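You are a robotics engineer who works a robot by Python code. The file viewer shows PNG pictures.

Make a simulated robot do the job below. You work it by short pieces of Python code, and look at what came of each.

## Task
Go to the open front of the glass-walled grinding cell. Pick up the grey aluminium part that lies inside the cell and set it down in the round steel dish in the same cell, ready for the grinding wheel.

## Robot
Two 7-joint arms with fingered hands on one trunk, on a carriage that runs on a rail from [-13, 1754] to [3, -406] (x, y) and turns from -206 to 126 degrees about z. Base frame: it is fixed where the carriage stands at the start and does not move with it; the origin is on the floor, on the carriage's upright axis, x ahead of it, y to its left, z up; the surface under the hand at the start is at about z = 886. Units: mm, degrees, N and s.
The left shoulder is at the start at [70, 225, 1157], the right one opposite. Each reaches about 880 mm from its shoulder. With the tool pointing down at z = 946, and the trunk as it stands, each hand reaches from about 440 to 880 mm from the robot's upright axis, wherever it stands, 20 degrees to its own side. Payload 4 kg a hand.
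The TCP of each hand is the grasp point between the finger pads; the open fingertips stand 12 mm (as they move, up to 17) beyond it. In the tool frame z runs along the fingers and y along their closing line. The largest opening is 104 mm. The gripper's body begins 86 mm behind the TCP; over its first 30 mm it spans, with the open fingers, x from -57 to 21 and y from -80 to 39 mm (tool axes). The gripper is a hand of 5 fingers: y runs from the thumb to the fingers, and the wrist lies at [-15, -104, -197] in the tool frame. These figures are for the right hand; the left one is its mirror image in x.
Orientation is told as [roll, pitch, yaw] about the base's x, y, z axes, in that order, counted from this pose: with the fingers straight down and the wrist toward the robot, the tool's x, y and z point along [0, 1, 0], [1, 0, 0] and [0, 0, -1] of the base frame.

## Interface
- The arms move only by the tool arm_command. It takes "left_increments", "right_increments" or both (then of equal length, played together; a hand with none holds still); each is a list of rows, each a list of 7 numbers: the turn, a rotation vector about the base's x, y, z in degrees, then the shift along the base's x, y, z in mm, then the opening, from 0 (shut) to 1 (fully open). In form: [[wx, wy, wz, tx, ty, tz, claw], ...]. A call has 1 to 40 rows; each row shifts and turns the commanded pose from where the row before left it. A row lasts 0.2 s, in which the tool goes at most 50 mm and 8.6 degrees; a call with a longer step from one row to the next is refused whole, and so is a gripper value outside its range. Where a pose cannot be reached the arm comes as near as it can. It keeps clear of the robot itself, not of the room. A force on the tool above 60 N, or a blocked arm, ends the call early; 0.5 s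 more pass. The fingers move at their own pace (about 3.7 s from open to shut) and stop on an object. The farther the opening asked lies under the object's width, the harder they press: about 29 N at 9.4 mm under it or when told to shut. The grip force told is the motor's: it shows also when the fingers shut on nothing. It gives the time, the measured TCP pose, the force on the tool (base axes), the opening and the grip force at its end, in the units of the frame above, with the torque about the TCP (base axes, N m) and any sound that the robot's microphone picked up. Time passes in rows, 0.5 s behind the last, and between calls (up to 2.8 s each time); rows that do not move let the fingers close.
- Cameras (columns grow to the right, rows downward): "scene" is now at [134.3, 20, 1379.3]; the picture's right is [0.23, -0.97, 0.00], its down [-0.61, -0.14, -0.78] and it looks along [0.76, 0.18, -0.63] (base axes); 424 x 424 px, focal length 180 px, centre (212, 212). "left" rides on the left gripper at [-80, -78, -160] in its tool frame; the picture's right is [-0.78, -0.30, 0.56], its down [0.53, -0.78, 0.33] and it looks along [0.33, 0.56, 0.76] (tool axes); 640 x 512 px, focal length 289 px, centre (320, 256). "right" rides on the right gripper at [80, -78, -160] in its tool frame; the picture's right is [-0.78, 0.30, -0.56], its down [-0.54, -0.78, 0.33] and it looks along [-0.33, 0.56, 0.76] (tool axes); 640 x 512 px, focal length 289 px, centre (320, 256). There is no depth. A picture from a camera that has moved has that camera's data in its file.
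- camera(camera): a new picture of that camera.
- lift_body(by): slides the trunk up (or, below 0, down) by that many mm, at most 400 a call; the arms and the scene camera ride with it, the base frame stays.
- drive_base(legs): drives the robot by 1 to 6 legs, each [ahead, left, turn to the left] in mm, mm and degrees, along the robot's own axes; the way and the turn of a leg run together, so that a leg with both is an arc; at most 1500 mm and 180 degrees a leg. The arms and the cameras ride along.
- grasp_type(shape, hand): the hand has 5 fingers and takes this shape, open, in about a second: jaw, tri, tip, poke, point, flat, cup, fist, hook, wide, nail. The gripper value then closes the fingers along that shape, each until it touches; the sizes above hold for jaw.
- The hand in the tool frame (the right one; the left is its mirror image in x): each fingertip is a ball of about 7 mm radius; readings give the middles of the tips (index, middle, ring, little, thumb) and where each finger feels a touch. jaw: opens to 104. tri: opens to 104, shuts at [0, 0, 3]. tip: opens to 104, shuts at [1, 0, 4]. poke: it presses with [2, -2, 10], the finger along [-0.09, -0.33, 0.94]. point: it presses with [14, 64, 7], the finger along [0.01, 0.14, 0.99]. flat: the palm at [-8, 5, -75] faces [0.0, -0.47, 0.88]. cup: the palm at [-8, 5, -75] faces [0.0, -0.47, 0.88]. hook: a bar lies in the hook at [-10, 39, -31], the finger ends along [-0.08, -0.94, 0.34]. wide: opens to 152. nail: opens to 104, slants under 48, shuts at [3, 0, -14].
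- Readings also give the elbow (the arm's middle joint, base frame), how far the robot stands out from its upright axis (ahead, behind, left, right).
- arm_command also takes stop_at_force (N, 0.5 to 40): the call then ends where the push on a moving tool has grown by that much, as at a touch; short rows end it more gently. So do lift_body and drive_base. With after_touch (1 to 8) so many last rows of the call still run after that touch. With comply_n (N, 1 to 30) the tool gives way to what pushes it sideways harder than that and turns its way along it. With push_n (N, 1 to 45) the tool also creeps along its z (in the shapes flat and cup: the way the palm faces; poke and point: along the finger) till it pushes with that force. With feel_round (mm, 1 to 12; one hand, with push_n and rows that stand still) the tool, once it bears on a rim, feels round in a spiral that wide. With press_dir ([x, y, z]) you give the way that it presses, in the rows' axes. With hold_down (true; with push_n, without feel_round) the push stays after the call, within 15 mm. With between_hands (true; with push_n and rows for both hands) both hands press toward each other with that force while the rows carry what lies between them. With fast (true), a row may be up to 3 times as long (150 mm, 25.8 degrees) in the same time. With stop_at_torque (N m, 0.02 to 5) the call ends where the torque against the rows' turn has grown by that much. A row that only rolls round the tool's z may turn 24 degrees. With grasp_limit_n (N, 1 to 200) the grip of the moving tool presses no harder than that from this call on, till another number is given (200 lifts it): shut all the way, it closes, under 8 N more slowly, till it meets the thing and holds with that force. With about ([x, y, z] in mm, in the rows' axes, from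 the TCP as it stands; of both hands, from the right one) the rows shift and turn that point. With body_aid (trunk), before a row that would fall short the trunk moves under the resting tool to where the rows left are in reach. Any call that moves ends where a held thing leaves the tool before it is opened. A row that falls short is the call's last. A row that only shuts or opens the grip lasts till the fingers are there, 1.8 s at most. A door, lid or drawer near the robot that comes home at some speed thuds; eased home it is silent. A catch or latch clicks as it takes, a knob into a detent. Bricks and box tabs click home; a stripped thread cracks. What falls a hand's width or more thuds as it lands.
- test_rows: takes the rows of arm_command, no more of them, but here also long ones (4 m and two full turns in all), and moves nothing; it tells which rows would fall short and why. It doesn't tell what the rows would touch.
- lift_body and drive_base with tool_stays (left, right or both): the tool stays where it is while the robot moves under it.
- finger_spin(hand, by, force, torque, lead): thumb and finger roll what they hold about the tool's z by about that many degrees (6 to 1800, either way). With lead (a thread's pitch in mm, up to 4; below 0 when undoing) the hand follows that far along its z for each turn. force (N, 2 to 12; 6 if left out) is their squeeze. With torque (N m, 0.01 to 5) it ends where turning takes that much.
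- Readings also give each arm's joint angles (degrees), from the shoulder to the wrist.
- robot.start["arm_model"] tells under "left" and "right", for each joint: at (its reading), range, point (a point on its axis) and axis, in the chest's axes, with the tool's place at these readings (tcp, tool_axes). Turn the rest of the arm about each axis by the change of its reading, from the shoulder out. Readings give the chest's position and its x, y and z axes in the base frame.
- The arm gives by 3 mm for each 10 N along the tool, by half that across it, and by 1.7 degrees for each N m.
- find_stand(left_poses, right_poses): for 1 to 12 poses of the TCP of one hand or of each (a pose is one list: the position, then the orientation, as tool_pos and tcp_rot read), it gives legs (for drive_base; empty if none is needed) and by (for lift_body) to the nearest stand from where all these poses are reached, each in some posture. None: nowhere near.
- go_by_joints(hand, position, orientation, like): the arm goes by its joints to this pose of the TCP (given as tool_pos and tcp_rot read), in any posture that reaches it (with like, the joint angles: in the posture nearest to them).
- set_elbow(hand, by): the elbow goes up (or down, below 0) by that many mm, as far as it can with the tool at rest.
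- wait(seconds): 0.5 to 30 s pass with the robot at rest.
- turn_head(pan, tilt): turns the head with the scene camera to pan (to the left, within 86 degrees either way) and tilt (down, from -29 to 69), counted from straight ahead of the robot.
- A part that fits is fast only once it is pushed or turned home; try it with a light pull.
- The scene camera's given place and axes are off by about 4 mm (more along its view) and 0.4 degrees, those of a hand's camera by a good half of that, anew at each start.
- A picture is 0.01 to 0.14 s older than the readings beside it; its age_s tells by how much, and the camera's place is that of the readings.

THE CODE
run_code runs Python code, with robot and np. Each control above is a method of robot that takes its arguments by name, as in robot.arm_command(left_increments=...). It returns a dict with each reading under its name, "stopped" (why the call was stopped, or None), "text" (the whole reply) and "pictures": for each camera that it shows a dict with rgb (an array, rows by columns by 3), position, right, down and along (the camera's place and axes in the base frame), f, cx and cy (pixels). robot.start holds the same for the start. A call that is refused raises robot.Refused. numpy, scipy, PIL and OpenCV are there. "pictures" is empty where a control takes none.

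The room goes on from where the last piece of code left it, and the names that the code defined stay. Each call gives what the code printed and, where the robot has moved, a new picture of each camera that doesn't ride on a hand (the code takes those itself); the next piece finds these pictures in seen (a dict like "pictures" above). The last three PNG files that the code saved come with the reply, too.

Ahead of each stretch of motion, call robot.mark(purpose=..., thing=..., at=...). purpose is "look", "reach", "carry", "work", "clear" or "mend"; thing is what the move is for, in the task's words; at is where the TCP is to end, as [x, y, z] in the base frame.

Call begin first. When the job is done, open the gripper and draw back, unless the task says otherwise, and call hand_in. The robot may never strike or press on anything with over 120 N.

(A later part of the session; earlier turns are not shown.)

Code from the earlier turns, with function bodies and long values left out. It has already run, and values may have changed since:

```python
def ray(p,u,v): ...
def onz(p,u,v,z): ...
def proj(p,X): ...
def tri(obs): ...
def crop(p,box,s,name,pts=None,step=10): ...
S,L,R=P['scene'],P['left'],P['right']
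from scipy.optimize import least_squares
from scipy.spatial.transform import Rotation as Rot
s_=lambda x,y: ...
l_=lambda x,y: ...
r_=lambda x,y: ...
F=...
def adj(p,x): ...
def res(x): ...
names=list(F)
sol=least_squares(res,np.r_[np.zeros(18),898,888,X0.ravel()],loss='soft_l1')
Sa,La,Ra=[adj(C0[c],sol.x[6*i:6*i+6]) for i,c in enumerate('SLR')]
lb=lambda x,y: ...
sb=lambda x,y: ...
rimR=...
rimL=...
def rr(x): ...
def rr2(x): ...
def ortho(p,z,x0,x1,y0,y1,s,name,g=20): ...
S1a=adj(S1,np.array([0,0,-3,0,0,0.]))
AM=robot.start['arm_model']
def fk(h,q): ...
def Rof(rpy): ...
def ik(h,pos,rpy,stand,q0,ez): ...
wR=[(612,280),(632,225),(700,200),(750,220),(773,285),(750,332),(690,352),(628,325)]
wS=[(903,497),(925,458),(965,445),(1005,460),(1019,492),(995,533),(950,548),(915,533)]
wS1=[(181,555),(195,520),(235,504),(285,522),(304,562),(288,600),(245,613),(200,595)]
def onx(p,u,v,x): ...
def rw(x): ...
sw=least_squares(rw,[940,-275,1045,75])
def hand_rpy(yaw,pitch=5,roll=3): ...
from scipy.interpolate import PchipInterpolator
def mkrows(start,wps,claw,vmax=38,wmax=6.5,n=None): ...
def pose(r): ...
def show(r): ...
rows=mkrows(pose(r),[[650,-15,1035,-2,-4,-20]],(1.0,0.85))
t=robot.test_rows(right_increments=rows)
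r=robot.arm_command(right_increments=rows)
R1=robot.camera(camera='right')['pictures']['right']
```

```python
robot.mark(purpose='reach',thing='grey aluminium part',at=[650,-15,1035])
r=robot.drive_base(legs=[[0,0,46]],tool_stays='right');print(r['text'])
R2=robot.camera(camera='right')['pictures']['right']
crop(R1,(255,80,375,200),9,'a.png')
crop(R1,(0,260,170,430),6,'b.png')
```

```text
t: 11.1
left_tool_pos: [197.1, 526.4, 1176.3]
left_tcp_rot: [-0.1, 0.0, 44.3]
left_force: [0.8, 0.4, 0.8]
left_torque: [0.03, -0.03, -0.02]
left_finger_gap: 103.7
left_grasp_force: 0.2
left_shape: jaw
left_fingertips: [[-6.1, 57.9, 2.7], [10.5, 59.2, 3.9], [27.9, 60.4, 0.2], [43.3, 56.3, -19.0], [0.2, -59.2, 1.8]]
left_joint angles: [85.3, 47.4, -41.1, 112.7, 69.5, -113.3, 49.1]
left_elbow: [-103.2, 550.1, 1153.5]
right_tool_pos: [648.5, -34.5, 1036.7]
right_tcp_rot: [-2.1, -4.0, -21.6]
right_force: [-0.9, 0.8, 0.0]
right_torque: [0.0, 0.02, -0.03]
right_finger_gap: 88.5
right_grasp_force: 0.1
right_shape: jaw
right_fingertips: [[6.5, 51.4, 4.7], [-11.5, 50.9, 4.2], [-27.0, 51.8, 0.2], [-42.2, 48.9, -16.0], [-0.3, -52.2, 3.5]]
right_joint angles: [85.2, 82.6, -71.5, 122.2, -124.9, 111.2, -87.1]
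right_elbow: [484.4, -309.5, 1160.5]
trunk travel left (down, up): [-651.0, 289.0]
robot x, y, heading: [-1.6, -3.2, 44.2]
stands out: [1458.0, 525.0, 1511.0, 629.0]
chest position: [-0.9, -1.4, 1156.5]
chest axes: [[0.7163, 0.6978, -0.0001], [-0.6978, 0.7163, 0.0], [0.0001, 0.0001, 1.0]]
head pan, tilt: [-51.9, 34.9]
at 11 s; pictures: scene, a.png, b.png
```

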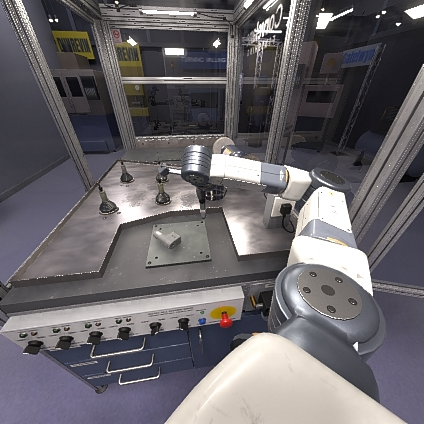

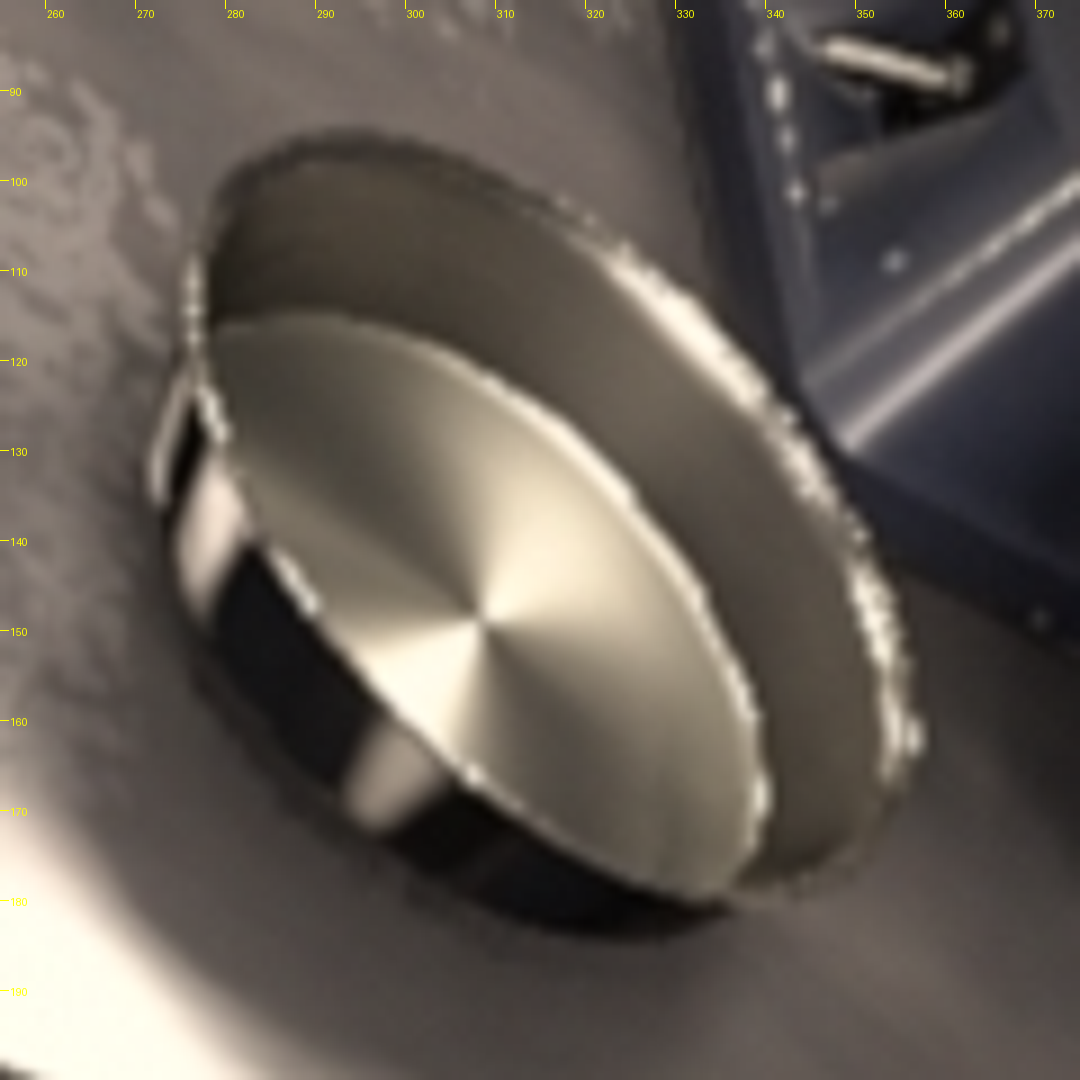

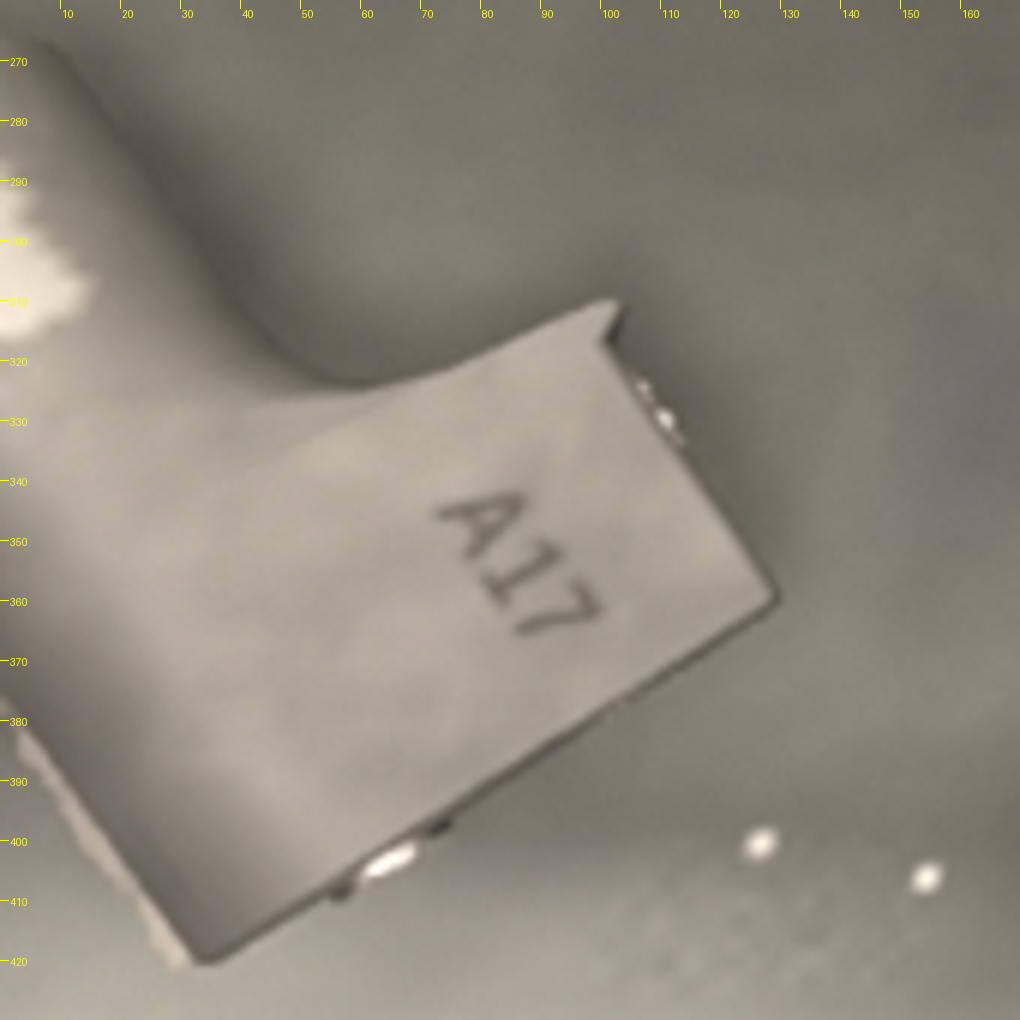

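```python
Xf=dict(zip(names,sol.x[20:].reshape(-1,3)))
def blob(p,X,dark,w):
    u,v=proj(p,X);g=p['rgb'].astype(float).mean(2)
    for _ in range(3):
        i,j=int(v),int(u)
        if i-w<0 or j-w<0 or i+w>=g.shape[0] or j+w>=g.shape[1]:return None
        a=g[i-w:i+w+1,j-w:j+w+1];e=np.r_[a[0],a[-1],a[:,0],a[:,-1]];a=(np.median(e)-a) if dark else a-np.median(e)
        a=np.clip(a-0.3*a.max(),0,0.25*a.max());yy,xx=np.mgrid[i-w:i+w+1,j-w:j+w+1]+.5
        u,v=(a*xx).sum()/a.sum(),(a*yy).sum()/a.sum()
    return u,v
F2={k:(v[0],list(v[1])) for k,v in F.items()}
for c,p in(('1',R1),('2',R2)):
    for n in['hFL','hFR','hNR','sp1','sp3','sp4','sp5','sp6','t1']:
        b=blob(p,Xf[n],n[0]=='h',12 if n[0]=='h' else 7)
        if b: F2[n][1].append((c,*b));print(c,n,np.round(b,1),(b-proj(p,Xf[n])).round(1))
F2['dishc'][1].append(('1',255+484/9,80+623/9))
F2['tray'][1].append(('1',650/2,452/2))
F2['spur']=(0,[('L',465.2,207.0),('1',610/6,260+302/6)])
F2['corner']=(0,[('L',495.5,212.2),('1',776/6,260+595/6),s_(434,574)])
F2['one']=(0,[('L',477,221.5),('1',527/6,260+568/6)])
F2['hole1']=(0,[('L',489.5,242.7),('1',391/6,260+860/6),s_(347,638)])
n2=list(F2);C2={'S':S,'L':L,'R':R,'1':R1,'2':R2}
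def adjc(p,x):
    B=np.array([p['right'],p['down'],p['along']]).T
    return adj(p,np.r_[B@x[:3],B@x[3:6]])
def cams(x):return {'S':adjc(S,x[:6]),'L':adjc(L,x[6:12]),**{c:adj(adjc(C2[c],x[12:18]),x[20+6*i:26+6*i]) for i,c in enumerate('R12')}}
def res2(x):
    C=cams(x);X=x[38:].reshape(-1,3);o=[]
    for n,Xi in zip(n2,X):
        for c,u,v in F2[n][1]: o+=list((proj(C[c],Xi)-[u,v])/0.3)
        if F2[n][0]: o.append((Xi[2]-x[17+F2[n][0]])/0.3)
    o+=list(x[0:3]/[4,4,6])+list(x[3:6]/.4)+list(x[6:9]/[2.5,2.5,5])+list(x[9:12]/.3)+list(x[12:15]/[2.5,2.5,5])+list(x[15:18]/.3)+list(x[20:38]/np.tile([.7,.7,.7,.1,.1,.1],3))+[(x[19]-886)/2]
    return np.array(o)
X02=np.array([tri([(C2[c],u,v) for c,u,v in F2[n][1]])[0] for n in n2])
so2=least_squares(res2,np.r_[np.zeros(18),898,886,np.zeros(18),X02.ravel()],loss='soft_l1')
print(so2.cost,so2.x[:18].reshape(3,6).round(2),so2.x[18:20],so2.x[20:38].reshape(3,6).round(2))
X2=dict(zip(n2,so2.x[38:].reshape(-1,3)))
for n in['hFL','hFR','hNR','tray','dishc','spur','corner','one','hole1']:print(n,X2[n].round(1))
CC=cams(so2.x)
rim1=[(255+x/9,80+y/9) for x,y in[(350,138),(230,185),(193,300),(215,430),(305,595),(470,773),(620,875),(760,895),(880,820),(905,735),(870,600),(800,455),(680,315),(520,195)]]
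def rr(x):return [np.linalg.norm(onz(CC[c],u,v,x[2])[:2]-x[:2])-x[3] for c,pts in(('R',rimR),('L',rimL),('1',rim1)) for u,v in pts]
s2=least_squares(rr,[945,-90,940,65],loss='soft_l1');print('rim',s2.x.round(1),np.round(s2.fun,1))
fl1=[(255+x/9,80+y/9) for x,y in[(230,320),(330,315),(450,355),(560,430),(640,510),(705,610),(752,720),(765,800)]]
print('floor r',[round(np.linalg.norm(onz(CC['1'],u,v,X2['dishc'][2])[:2]-X2['dishc'][:2]),1) for u,v in fl1])
w1=[(790,330),(805,285),(860,238),(930,220),(972,240),(980,275),(940,325),(880,353),(825,360)]
def rw(x):return [np.linalg.norm(onx(p,u/s,v/s,x[0])[1:]-x[1:3])-x[3] for p,pts,s in((CC['R'],wR,2),(CC['S'],wS,3),(CC['1'],w1,2)) for u,v in pts]
sw=least_squares(rw,[940,-275,1045,75]);print('wheel',sw.x.round(1),np.abs(sw.fun).max())
ortho(CC['1'],914,570,720,20,190,6,'a.png',10)
ortho(CC['1'],930,570,720,20,190,6,'b.png',10)
crop(R2,(0,0,640,512),2,'c.png',step=20)
```

```text
1 hFL [ 29.9 231.3] [-3.4 -2. ]
1 hFR [224.6 274.6] [-0.1 -0.7]
1 hNR [201.2 446.3] [-1.6  1.8]
1 sp1 [178.5 254.7] [-1.  -1.1]
1 sp3 [102. 220.] [-2.  -1.7]
1 sp4 [154.5 406.3] [-2.3  0.9]
1 sp5 [162.8 475.3] [-2.7  2.2]
1 sp6 [ 55.2 202.6] [-2.3 -2.3]
1 t1 [288.4 300.7] [ 0.2 -0.6]
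2 hFR [204.  269.8] [ 1.1 -0.3]
2 hNR [179.5 448.1] [0.2 1.5]
2 sp1 [153.7 250. ] [ 0.6 -0.4]
2 sp3 [ 68.5 214.5] [-0.2 -0.7]
2 sp4 [128.2 408.6] [-0.1  1. ]
2 sp5 [137.9 479.8] [-0.4  1.9]
2 sp6 [ 15.6 196.5] [-0.2 -1.2]
2 t1 [273.1 295.4] [ 1.  -0.3]
20.196971531485467 [[ 1.48  4.73  1.91 -0.    0.11  0.14]
 [-2.86 -1.24 -7.88  0.09  0.22 -0.07]
 [-0.16  1.01  3.39 -0.23 -0.07 -0.18]] [897.57566027 885.96556304] [[ 0.15  0.08  0.14 -0.   -0.02 -0.04]
 [-0.06 -0.77 -0.44 -0.04  0.04  0.05]
 [-0.12  0.59  0.15  0.04  0.01 -0.  ]]
hFL [716.  155.1 897.6]
hFR [716.9   1.1 897.7]
hNR [562.9  -0.2 897.6]
tray [ 813.2 -120.9  918.6]
dishc [943.9 -94.2 916.2]
spur [655.8  94.7 928.2]
corner [624.1  69.8 928.1]
one [625.4  94.4 929.5]
hole1 [596.2  97.9 914.2]
rim [952.2 -97.9 938.7  73.9] [ 1.9  0.4 -0.3 -0.2  1.1  1.3 -1.1  0.5  0.3  0.7 -0.3  0.7  1.9 -2.5
  2.4  0.1 -0.1  0.  -0.3 -0.4  0.1 -0.3  1.  -0.1  0.3 -0.1 -0.3 -0.4
  0.  -0.8 -0.8  1.1 -0.7 -0.8  1.  -1.4 -0.  -1.2 -1.2]
floor r [np.float64(63.8), np.float64(62.3), np.float64(62.3), np.float64(62.5), np.float64(63.1), np.float64(62.2), np.float64(63.0), np.float64(63.7)]
wheel [ 958.2 -273.9 1032.8   75. ] 10.846013298970249
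at 11 s; pictures: a.png, b.png, c.png
```

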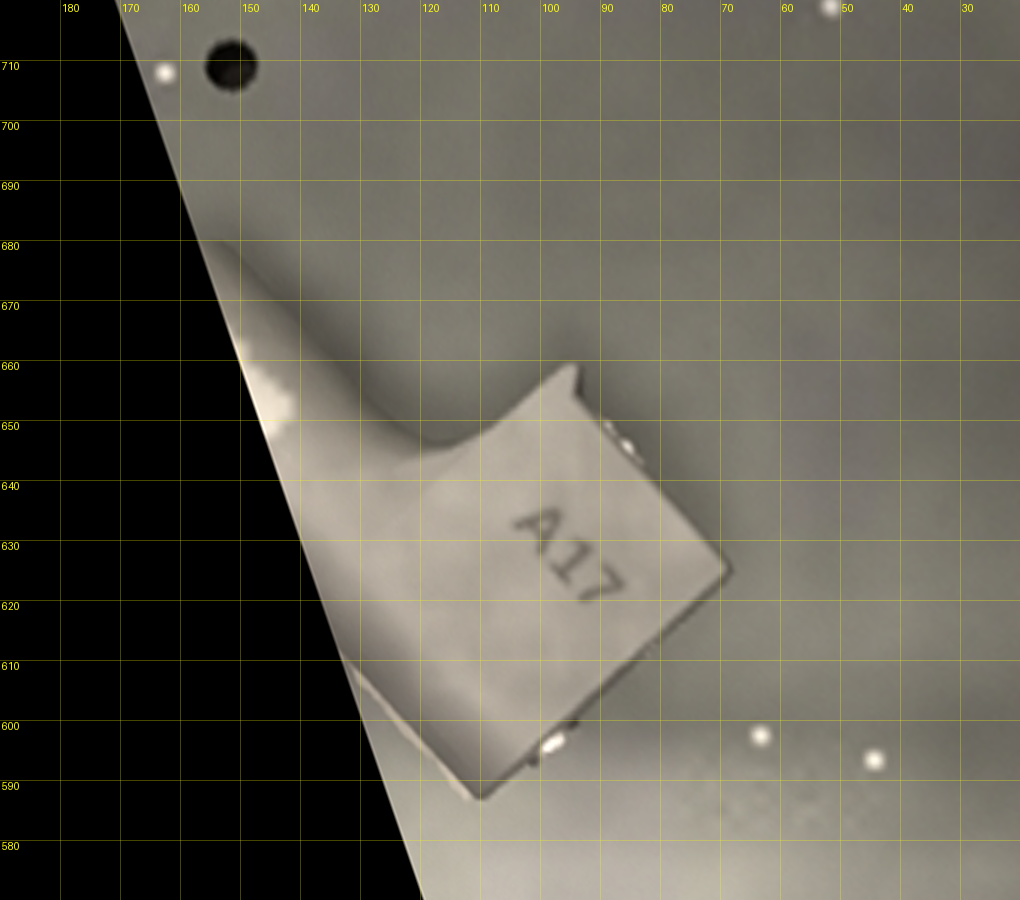

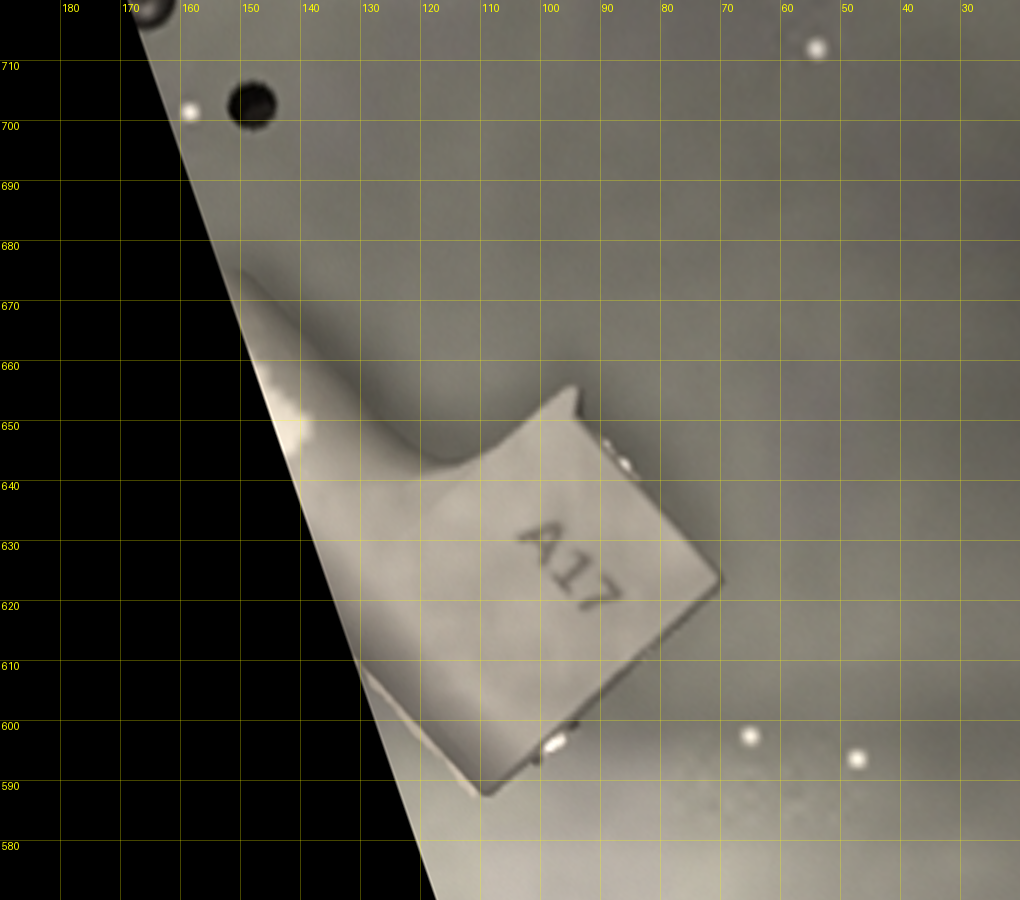

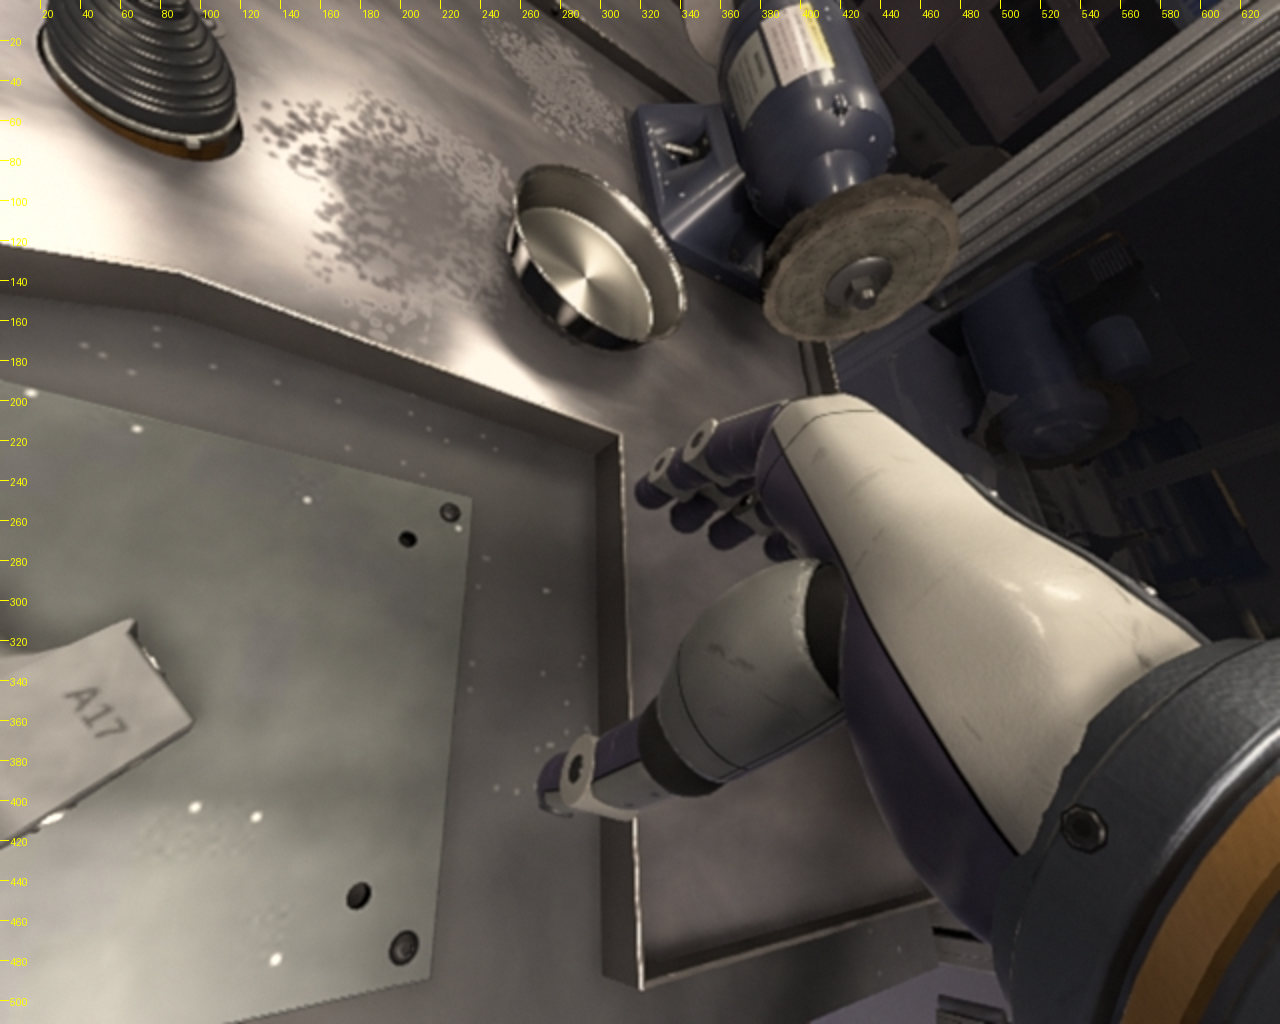

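```python
G=[626.3,109.9,920,-2,-4,-47.3]
rows=mkrows(pose(r),[[629,92,982,-2,-4,-45],[626.3,109.9,953,-2,-4,-47.3],G],(0.85,0.76),vmax=30)
t=robot.test_rows(right_increments=rows);print(len(rows),t['text'])
rows2=mkrows(G,[[628,108,960,-2,-4,-47],[780,0,1010,-2,-4,-24],[952,-112,990,-2,-4,0],[952,-112,930,-2,-4,0]],0.76)
t=robot.test_rows(right_increments=rows+rows2);print(len(rows2),t['text'])
```

```text
10 every row is in reach
right fingertips at the last pose, as now bent (base frame): [[665.0, 76.0, 919.0], [652.0, 64.0, 920.0], [641.0, 53.0, 924.0], [628.0, 46.0, 941.0], [591.0, 147.0, 913.0]]
19 every row is in reach
right fingertips at the last pose, as now bent (base frame): [[1003.0, -106.0, 929.0], [1003.0, -123.0, 930.0], [1004.0, -139.0, 934.0], [1000.0, -154.0, 951.0], [900.0, -112.0, 923.0]]
at 11 s; pictures: scene
```

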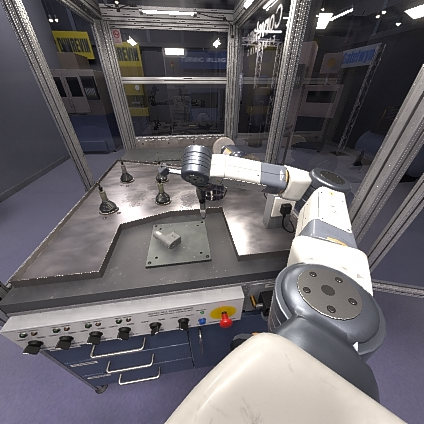

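```python
rows=mkrows(pose(r),[[629,92,982,-2,-4,-45],[626.3,109.9,953,-2,-4,-47.3],G],(0.85,0.76),n=13)
robot.mark(purpose='reach',thing='grey aluminium part',at=G[:3])
r=robot.arm_command(right_increments=rows);show(r)
R3=robot.camera(camera='right')['pictures']['right']
crop(R3,(0,0,640,512),2,'a.png',step=20)
S3=robot.camera(camera='scene')['pictures']['scene']
crop(S3,(80,140,260,290),6,'b.png',step=20)
```

```text
t: 14.2
right_tool_pos: [624.3, 109.3, 920.6]
right_tcp_rot: [-2.1, -4.0, -47.3]
right_force: [0.8, -0.7, 0.0]
right_torque: [-0.02, 0.0, 0.01]
right_finger_gap: 80.3
right_grasp_force: 0.0
right_shape: jaw
right_fingertips: [[6.2, 46.0, 4.0], [-11.5, 47.0, 3.9], [-26.8, 47.9, 0.2], [-41.4, 46.2, -13.5], [-0.4, -46.7, 3.0]]
right_joint angles: [105.3, 46.5, -119.3, 100.7, -105.8, 104.6, -37.8]
right_elbow: [542.5, -113.1, 1215.5]
right joints allow a turn about the tool's z of: [230.0, -110.0]
trunk travel left (down, up): [-651.0, 289.0]
robot x, y, heading: [-1.6, -3.2, 44.2]
stands out: [1458.0, 525.0, 1511.0, 539.0]
chest position: [0.3, 0.6, 1158.4]
chest axes: [[0.7163, 0.6978, 0.0001], [-0.6978, 0.7163, 0.0], [-0.0001, -0.0001, 1.0]]
head pan, tilt: [-51.9, 34.9]
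at 14 s; pictures: scene, a.png, b.png
```

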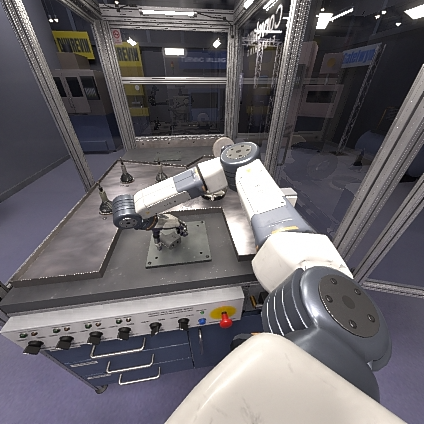

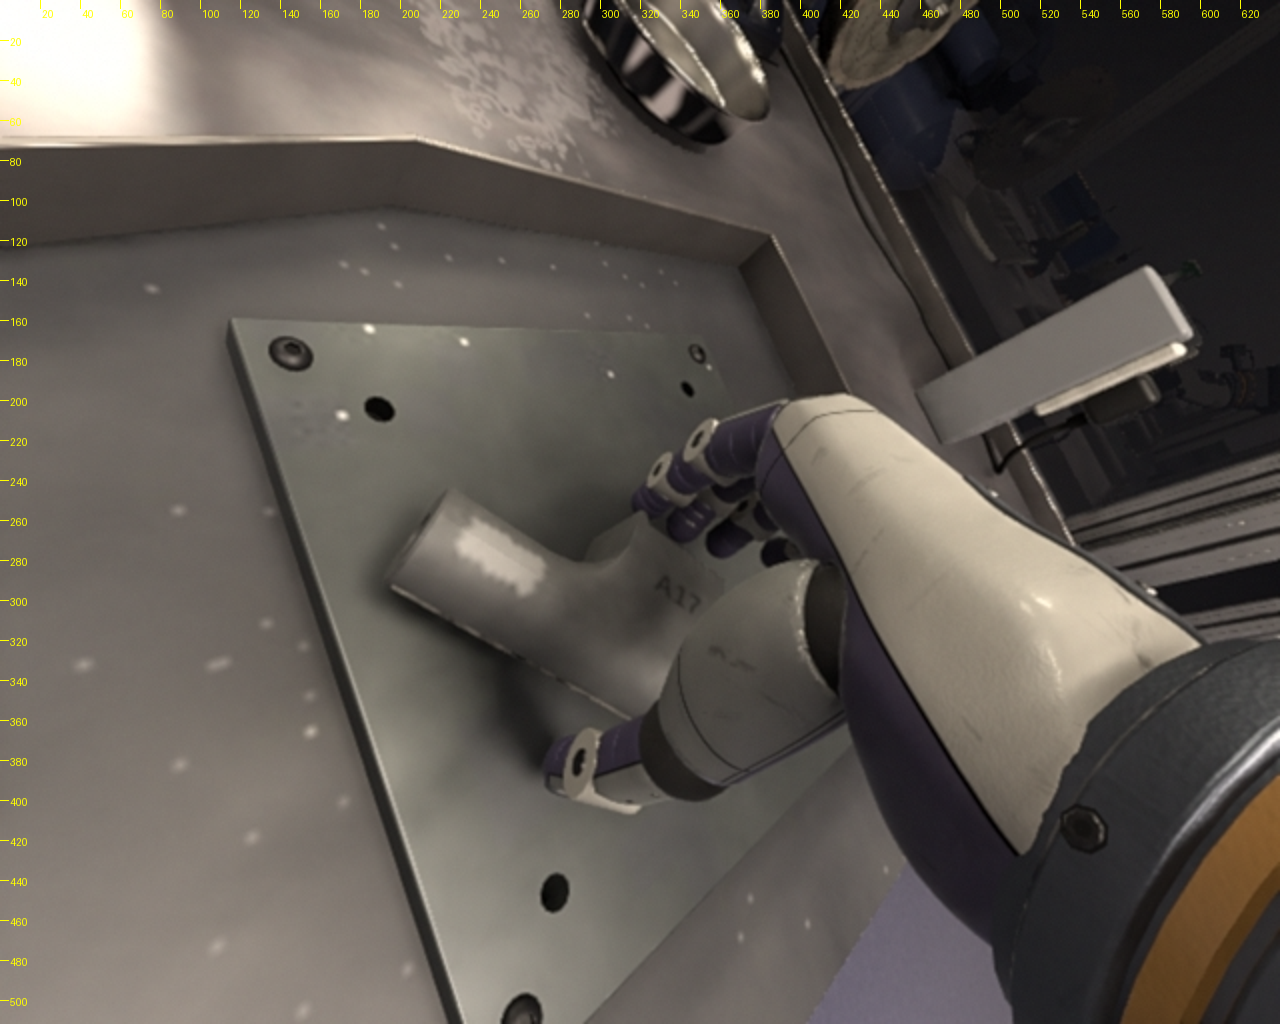

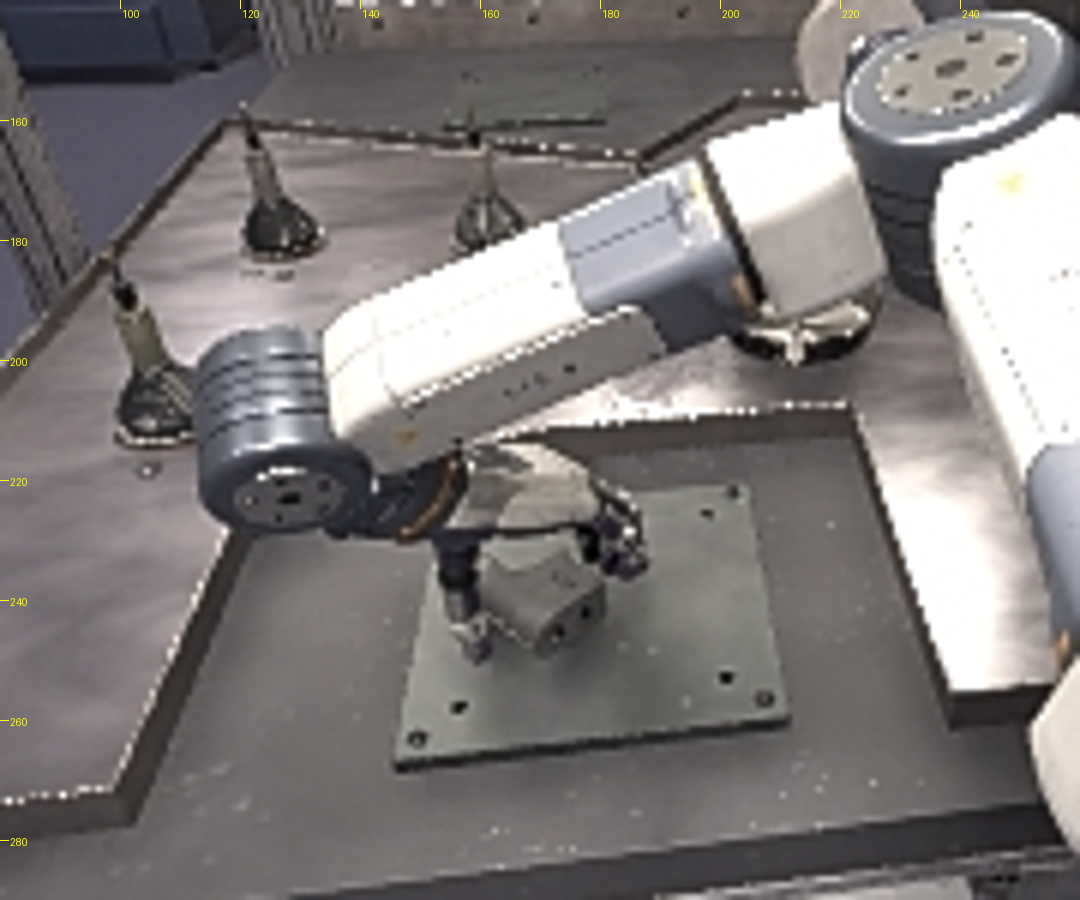

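```python
robot.mark(purpose='reach',thing='grey aluminium part',at=[626.3,109.9,918.6])
r=robot.arm_command(right_increments=[[0,0,0,1,0.3,-1,0.68],[0,0,0,1,0.3,-1,0.6],[0,0,0,0,0,0,0.38],[0,0,0,0,0,0,0.38]]);show(r)
rg=r
R4=robot.camera(camera='right')['pictures']['right']
crop(R4,(160,170,460,430),4,'a.png',step=20)
S4=robot.camera(camera='scene')['pictures']['scene']
crop(S4,(130,200,220,280),10,'b.png',step=20)
```

```text
t: 16.0
right_tool_pos: [628.7, 110.3, 917.6]
right_tcp_rot: [-2.3, -4.0, -47.4]
right_force: [-0.5, -0.4, -0.2]
right_mean force: [-0.29, -0.02, 0.17]
right_torque: [-0.03, 0.02, -0.01]
right_finger_gap: 43.9
right_grasp_force: 20.0
right_shape: jaw
right_fingertips: [[4.1, 31.0, 3.9], [-10.0, 33.8, 4.2], [-26.7, 33.1, 0.1], [-42.2, 29.0, -12.0], [2.3, -32.6, 3.1]]
right_touch: [[7.8, 28.5, 0.7], [-11.2, 29.4, 2.8], [-26.8, 28.6, 0.4], -, [2.2, -27.1, 2.9]]
right_joint angles: [105.1, 46.2, -119.3, 100.0, -105.9, 104.3, -38.3]
right_elbow: [543.6, -113.6, 1210.6]
right joints allow a turn about the tool's z of: [230.0, -110.0]
trunk travel left (down, up): [-651.0, 289.0]
robot x, y, heading: [-1.6, -3.2, 44.2]
stands out: [1458.0, 525.0, 1511.0, 539.0]
chest position: [0.6, 0.7, 1158.4]
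chest axes: [[0.7163, 0.6978, -0.0002], [-0.6978, 0.7163, 0.0001], [0.0002, 0.0001, 1.0]]
head pan, tilt: [-51.9, 34.9]
at 16 s; pictures: scene, a.png, b.png
```

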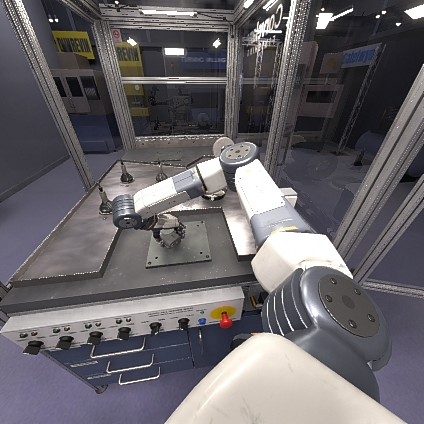

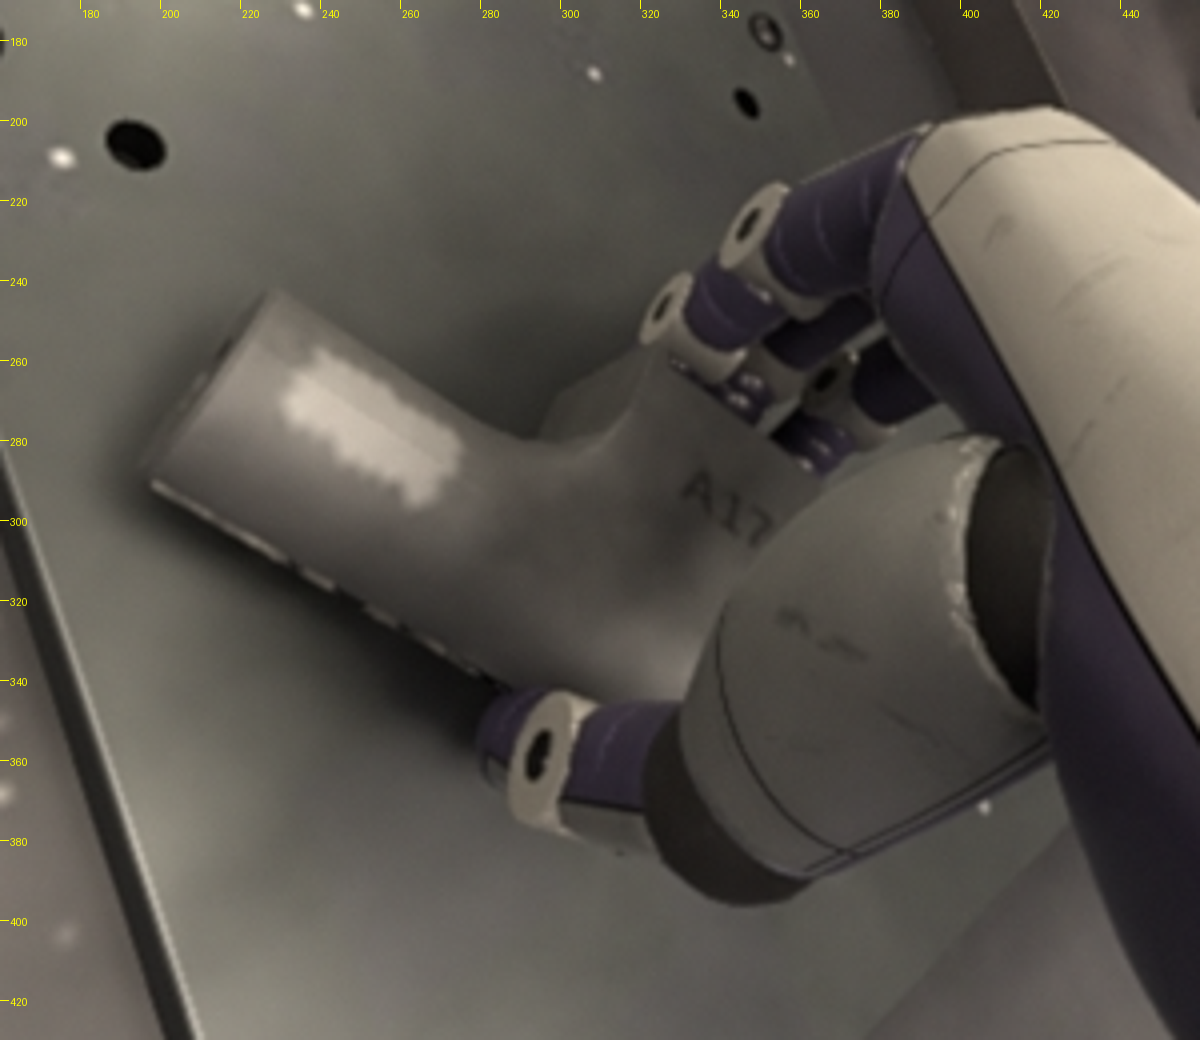

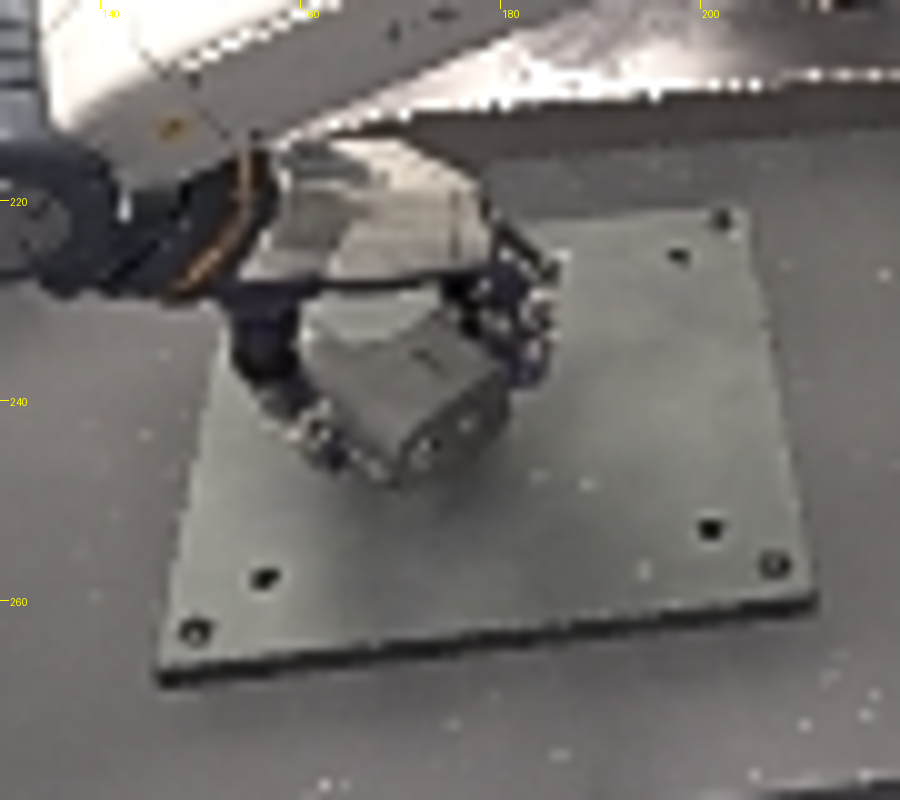

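```python
p0=pose(r)
H=[950,-109,978,p0[3],p0[4],0]
rows=[[0,0,0,0,0,0,0.3]]+mkrows(p0,[[p0[0]+3,p0[1]-2,955,p0[3],p0[4],p0[5]],[780,5,1005,p0[3],p0[4],-25],[925,-93,995,p0[3],p0[4],-3],H],0.3,vmax=32)
t=robot.test_rows(right_increments=rows);print(len(rows),t['text'])
if t['text'].startswith('every row'):
    robot.mark(purpose='carry',thing='grey aluminium part',at=H[:3])
    r=robot.arm_command(right_increments=rows);show(r)
    R5=robot.camera(camera='right')['pictures']['right']
    crop(R5,(0,0,640,512),2,'a.png',step=20)
    crop(R5,(130,190,430,450),4,'b.png',step=20)
    S5=robot.camera(camera='scene')['pictures']['scene']
    crop(S5,(160,120,280,230),9,'c.png',step=20)
```

```text
21 every row is in reach
right fingertips at the last pose, as now bent (base frame): [[981.0, -105.0, 976.0], [983.0, -119.0, 977.0], [982.0, -136.0, 982.0], [977.0, -151.0, 994.0], [918.0, -107.0, 973.0]]
t: 20.7
right_tool_pos: [948.3, -109.2, 977.5]
right_tcp_rot: [-2.2, -4.0, 0.2]
right_force: [0.4, -0.8, -2.3]
right_torque: [0.0, 0.01, -0.01]
right_finger_gap: 43.1
right_grasp_force: 29.7
right_shape: jaw
right_fingertips: [[5.7, 30.5, 3.9], [-11.5, 32.4, 4.2], [-28.2, 34.9, -0.8], [-42.2, 29.0, -12.0], [-1.2, -31.8, 3.6]]
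right_touch: [[8.3, 27.9, 2.4], [-10.7, 29.3, 3.3], [-28.0, 29.9, 0.0], -, [-1.2, -27.5, 2.5]]
right_joint angles: [106.0, 65.6, -117.8, 46.1, -97.7, 48.9, -149.3]
right_elbow: [528.8, -223.1, 1191.2]
right joints allow a turn about the tool's z of: [50.0, -10.0]
trunk travel left (down, up): [-651.0, 289.0]
robot x, y, heading: [-1.6, -3.2, 44.2]
stands out: [1458.0, 525.0, 1511.0, 808.0]
chest position: [0.5, 0.7, 1156.5]
chest axes: [[0.7163, 0.6978, -0.0003], [-0.6978, 0.7163, 0.0003], [0.0004, 0.0, 1.0]]
head pan, tilt: [-51.9, 34.9]
at 21 s; pictures: scene, a.png, b.png, c.png
```

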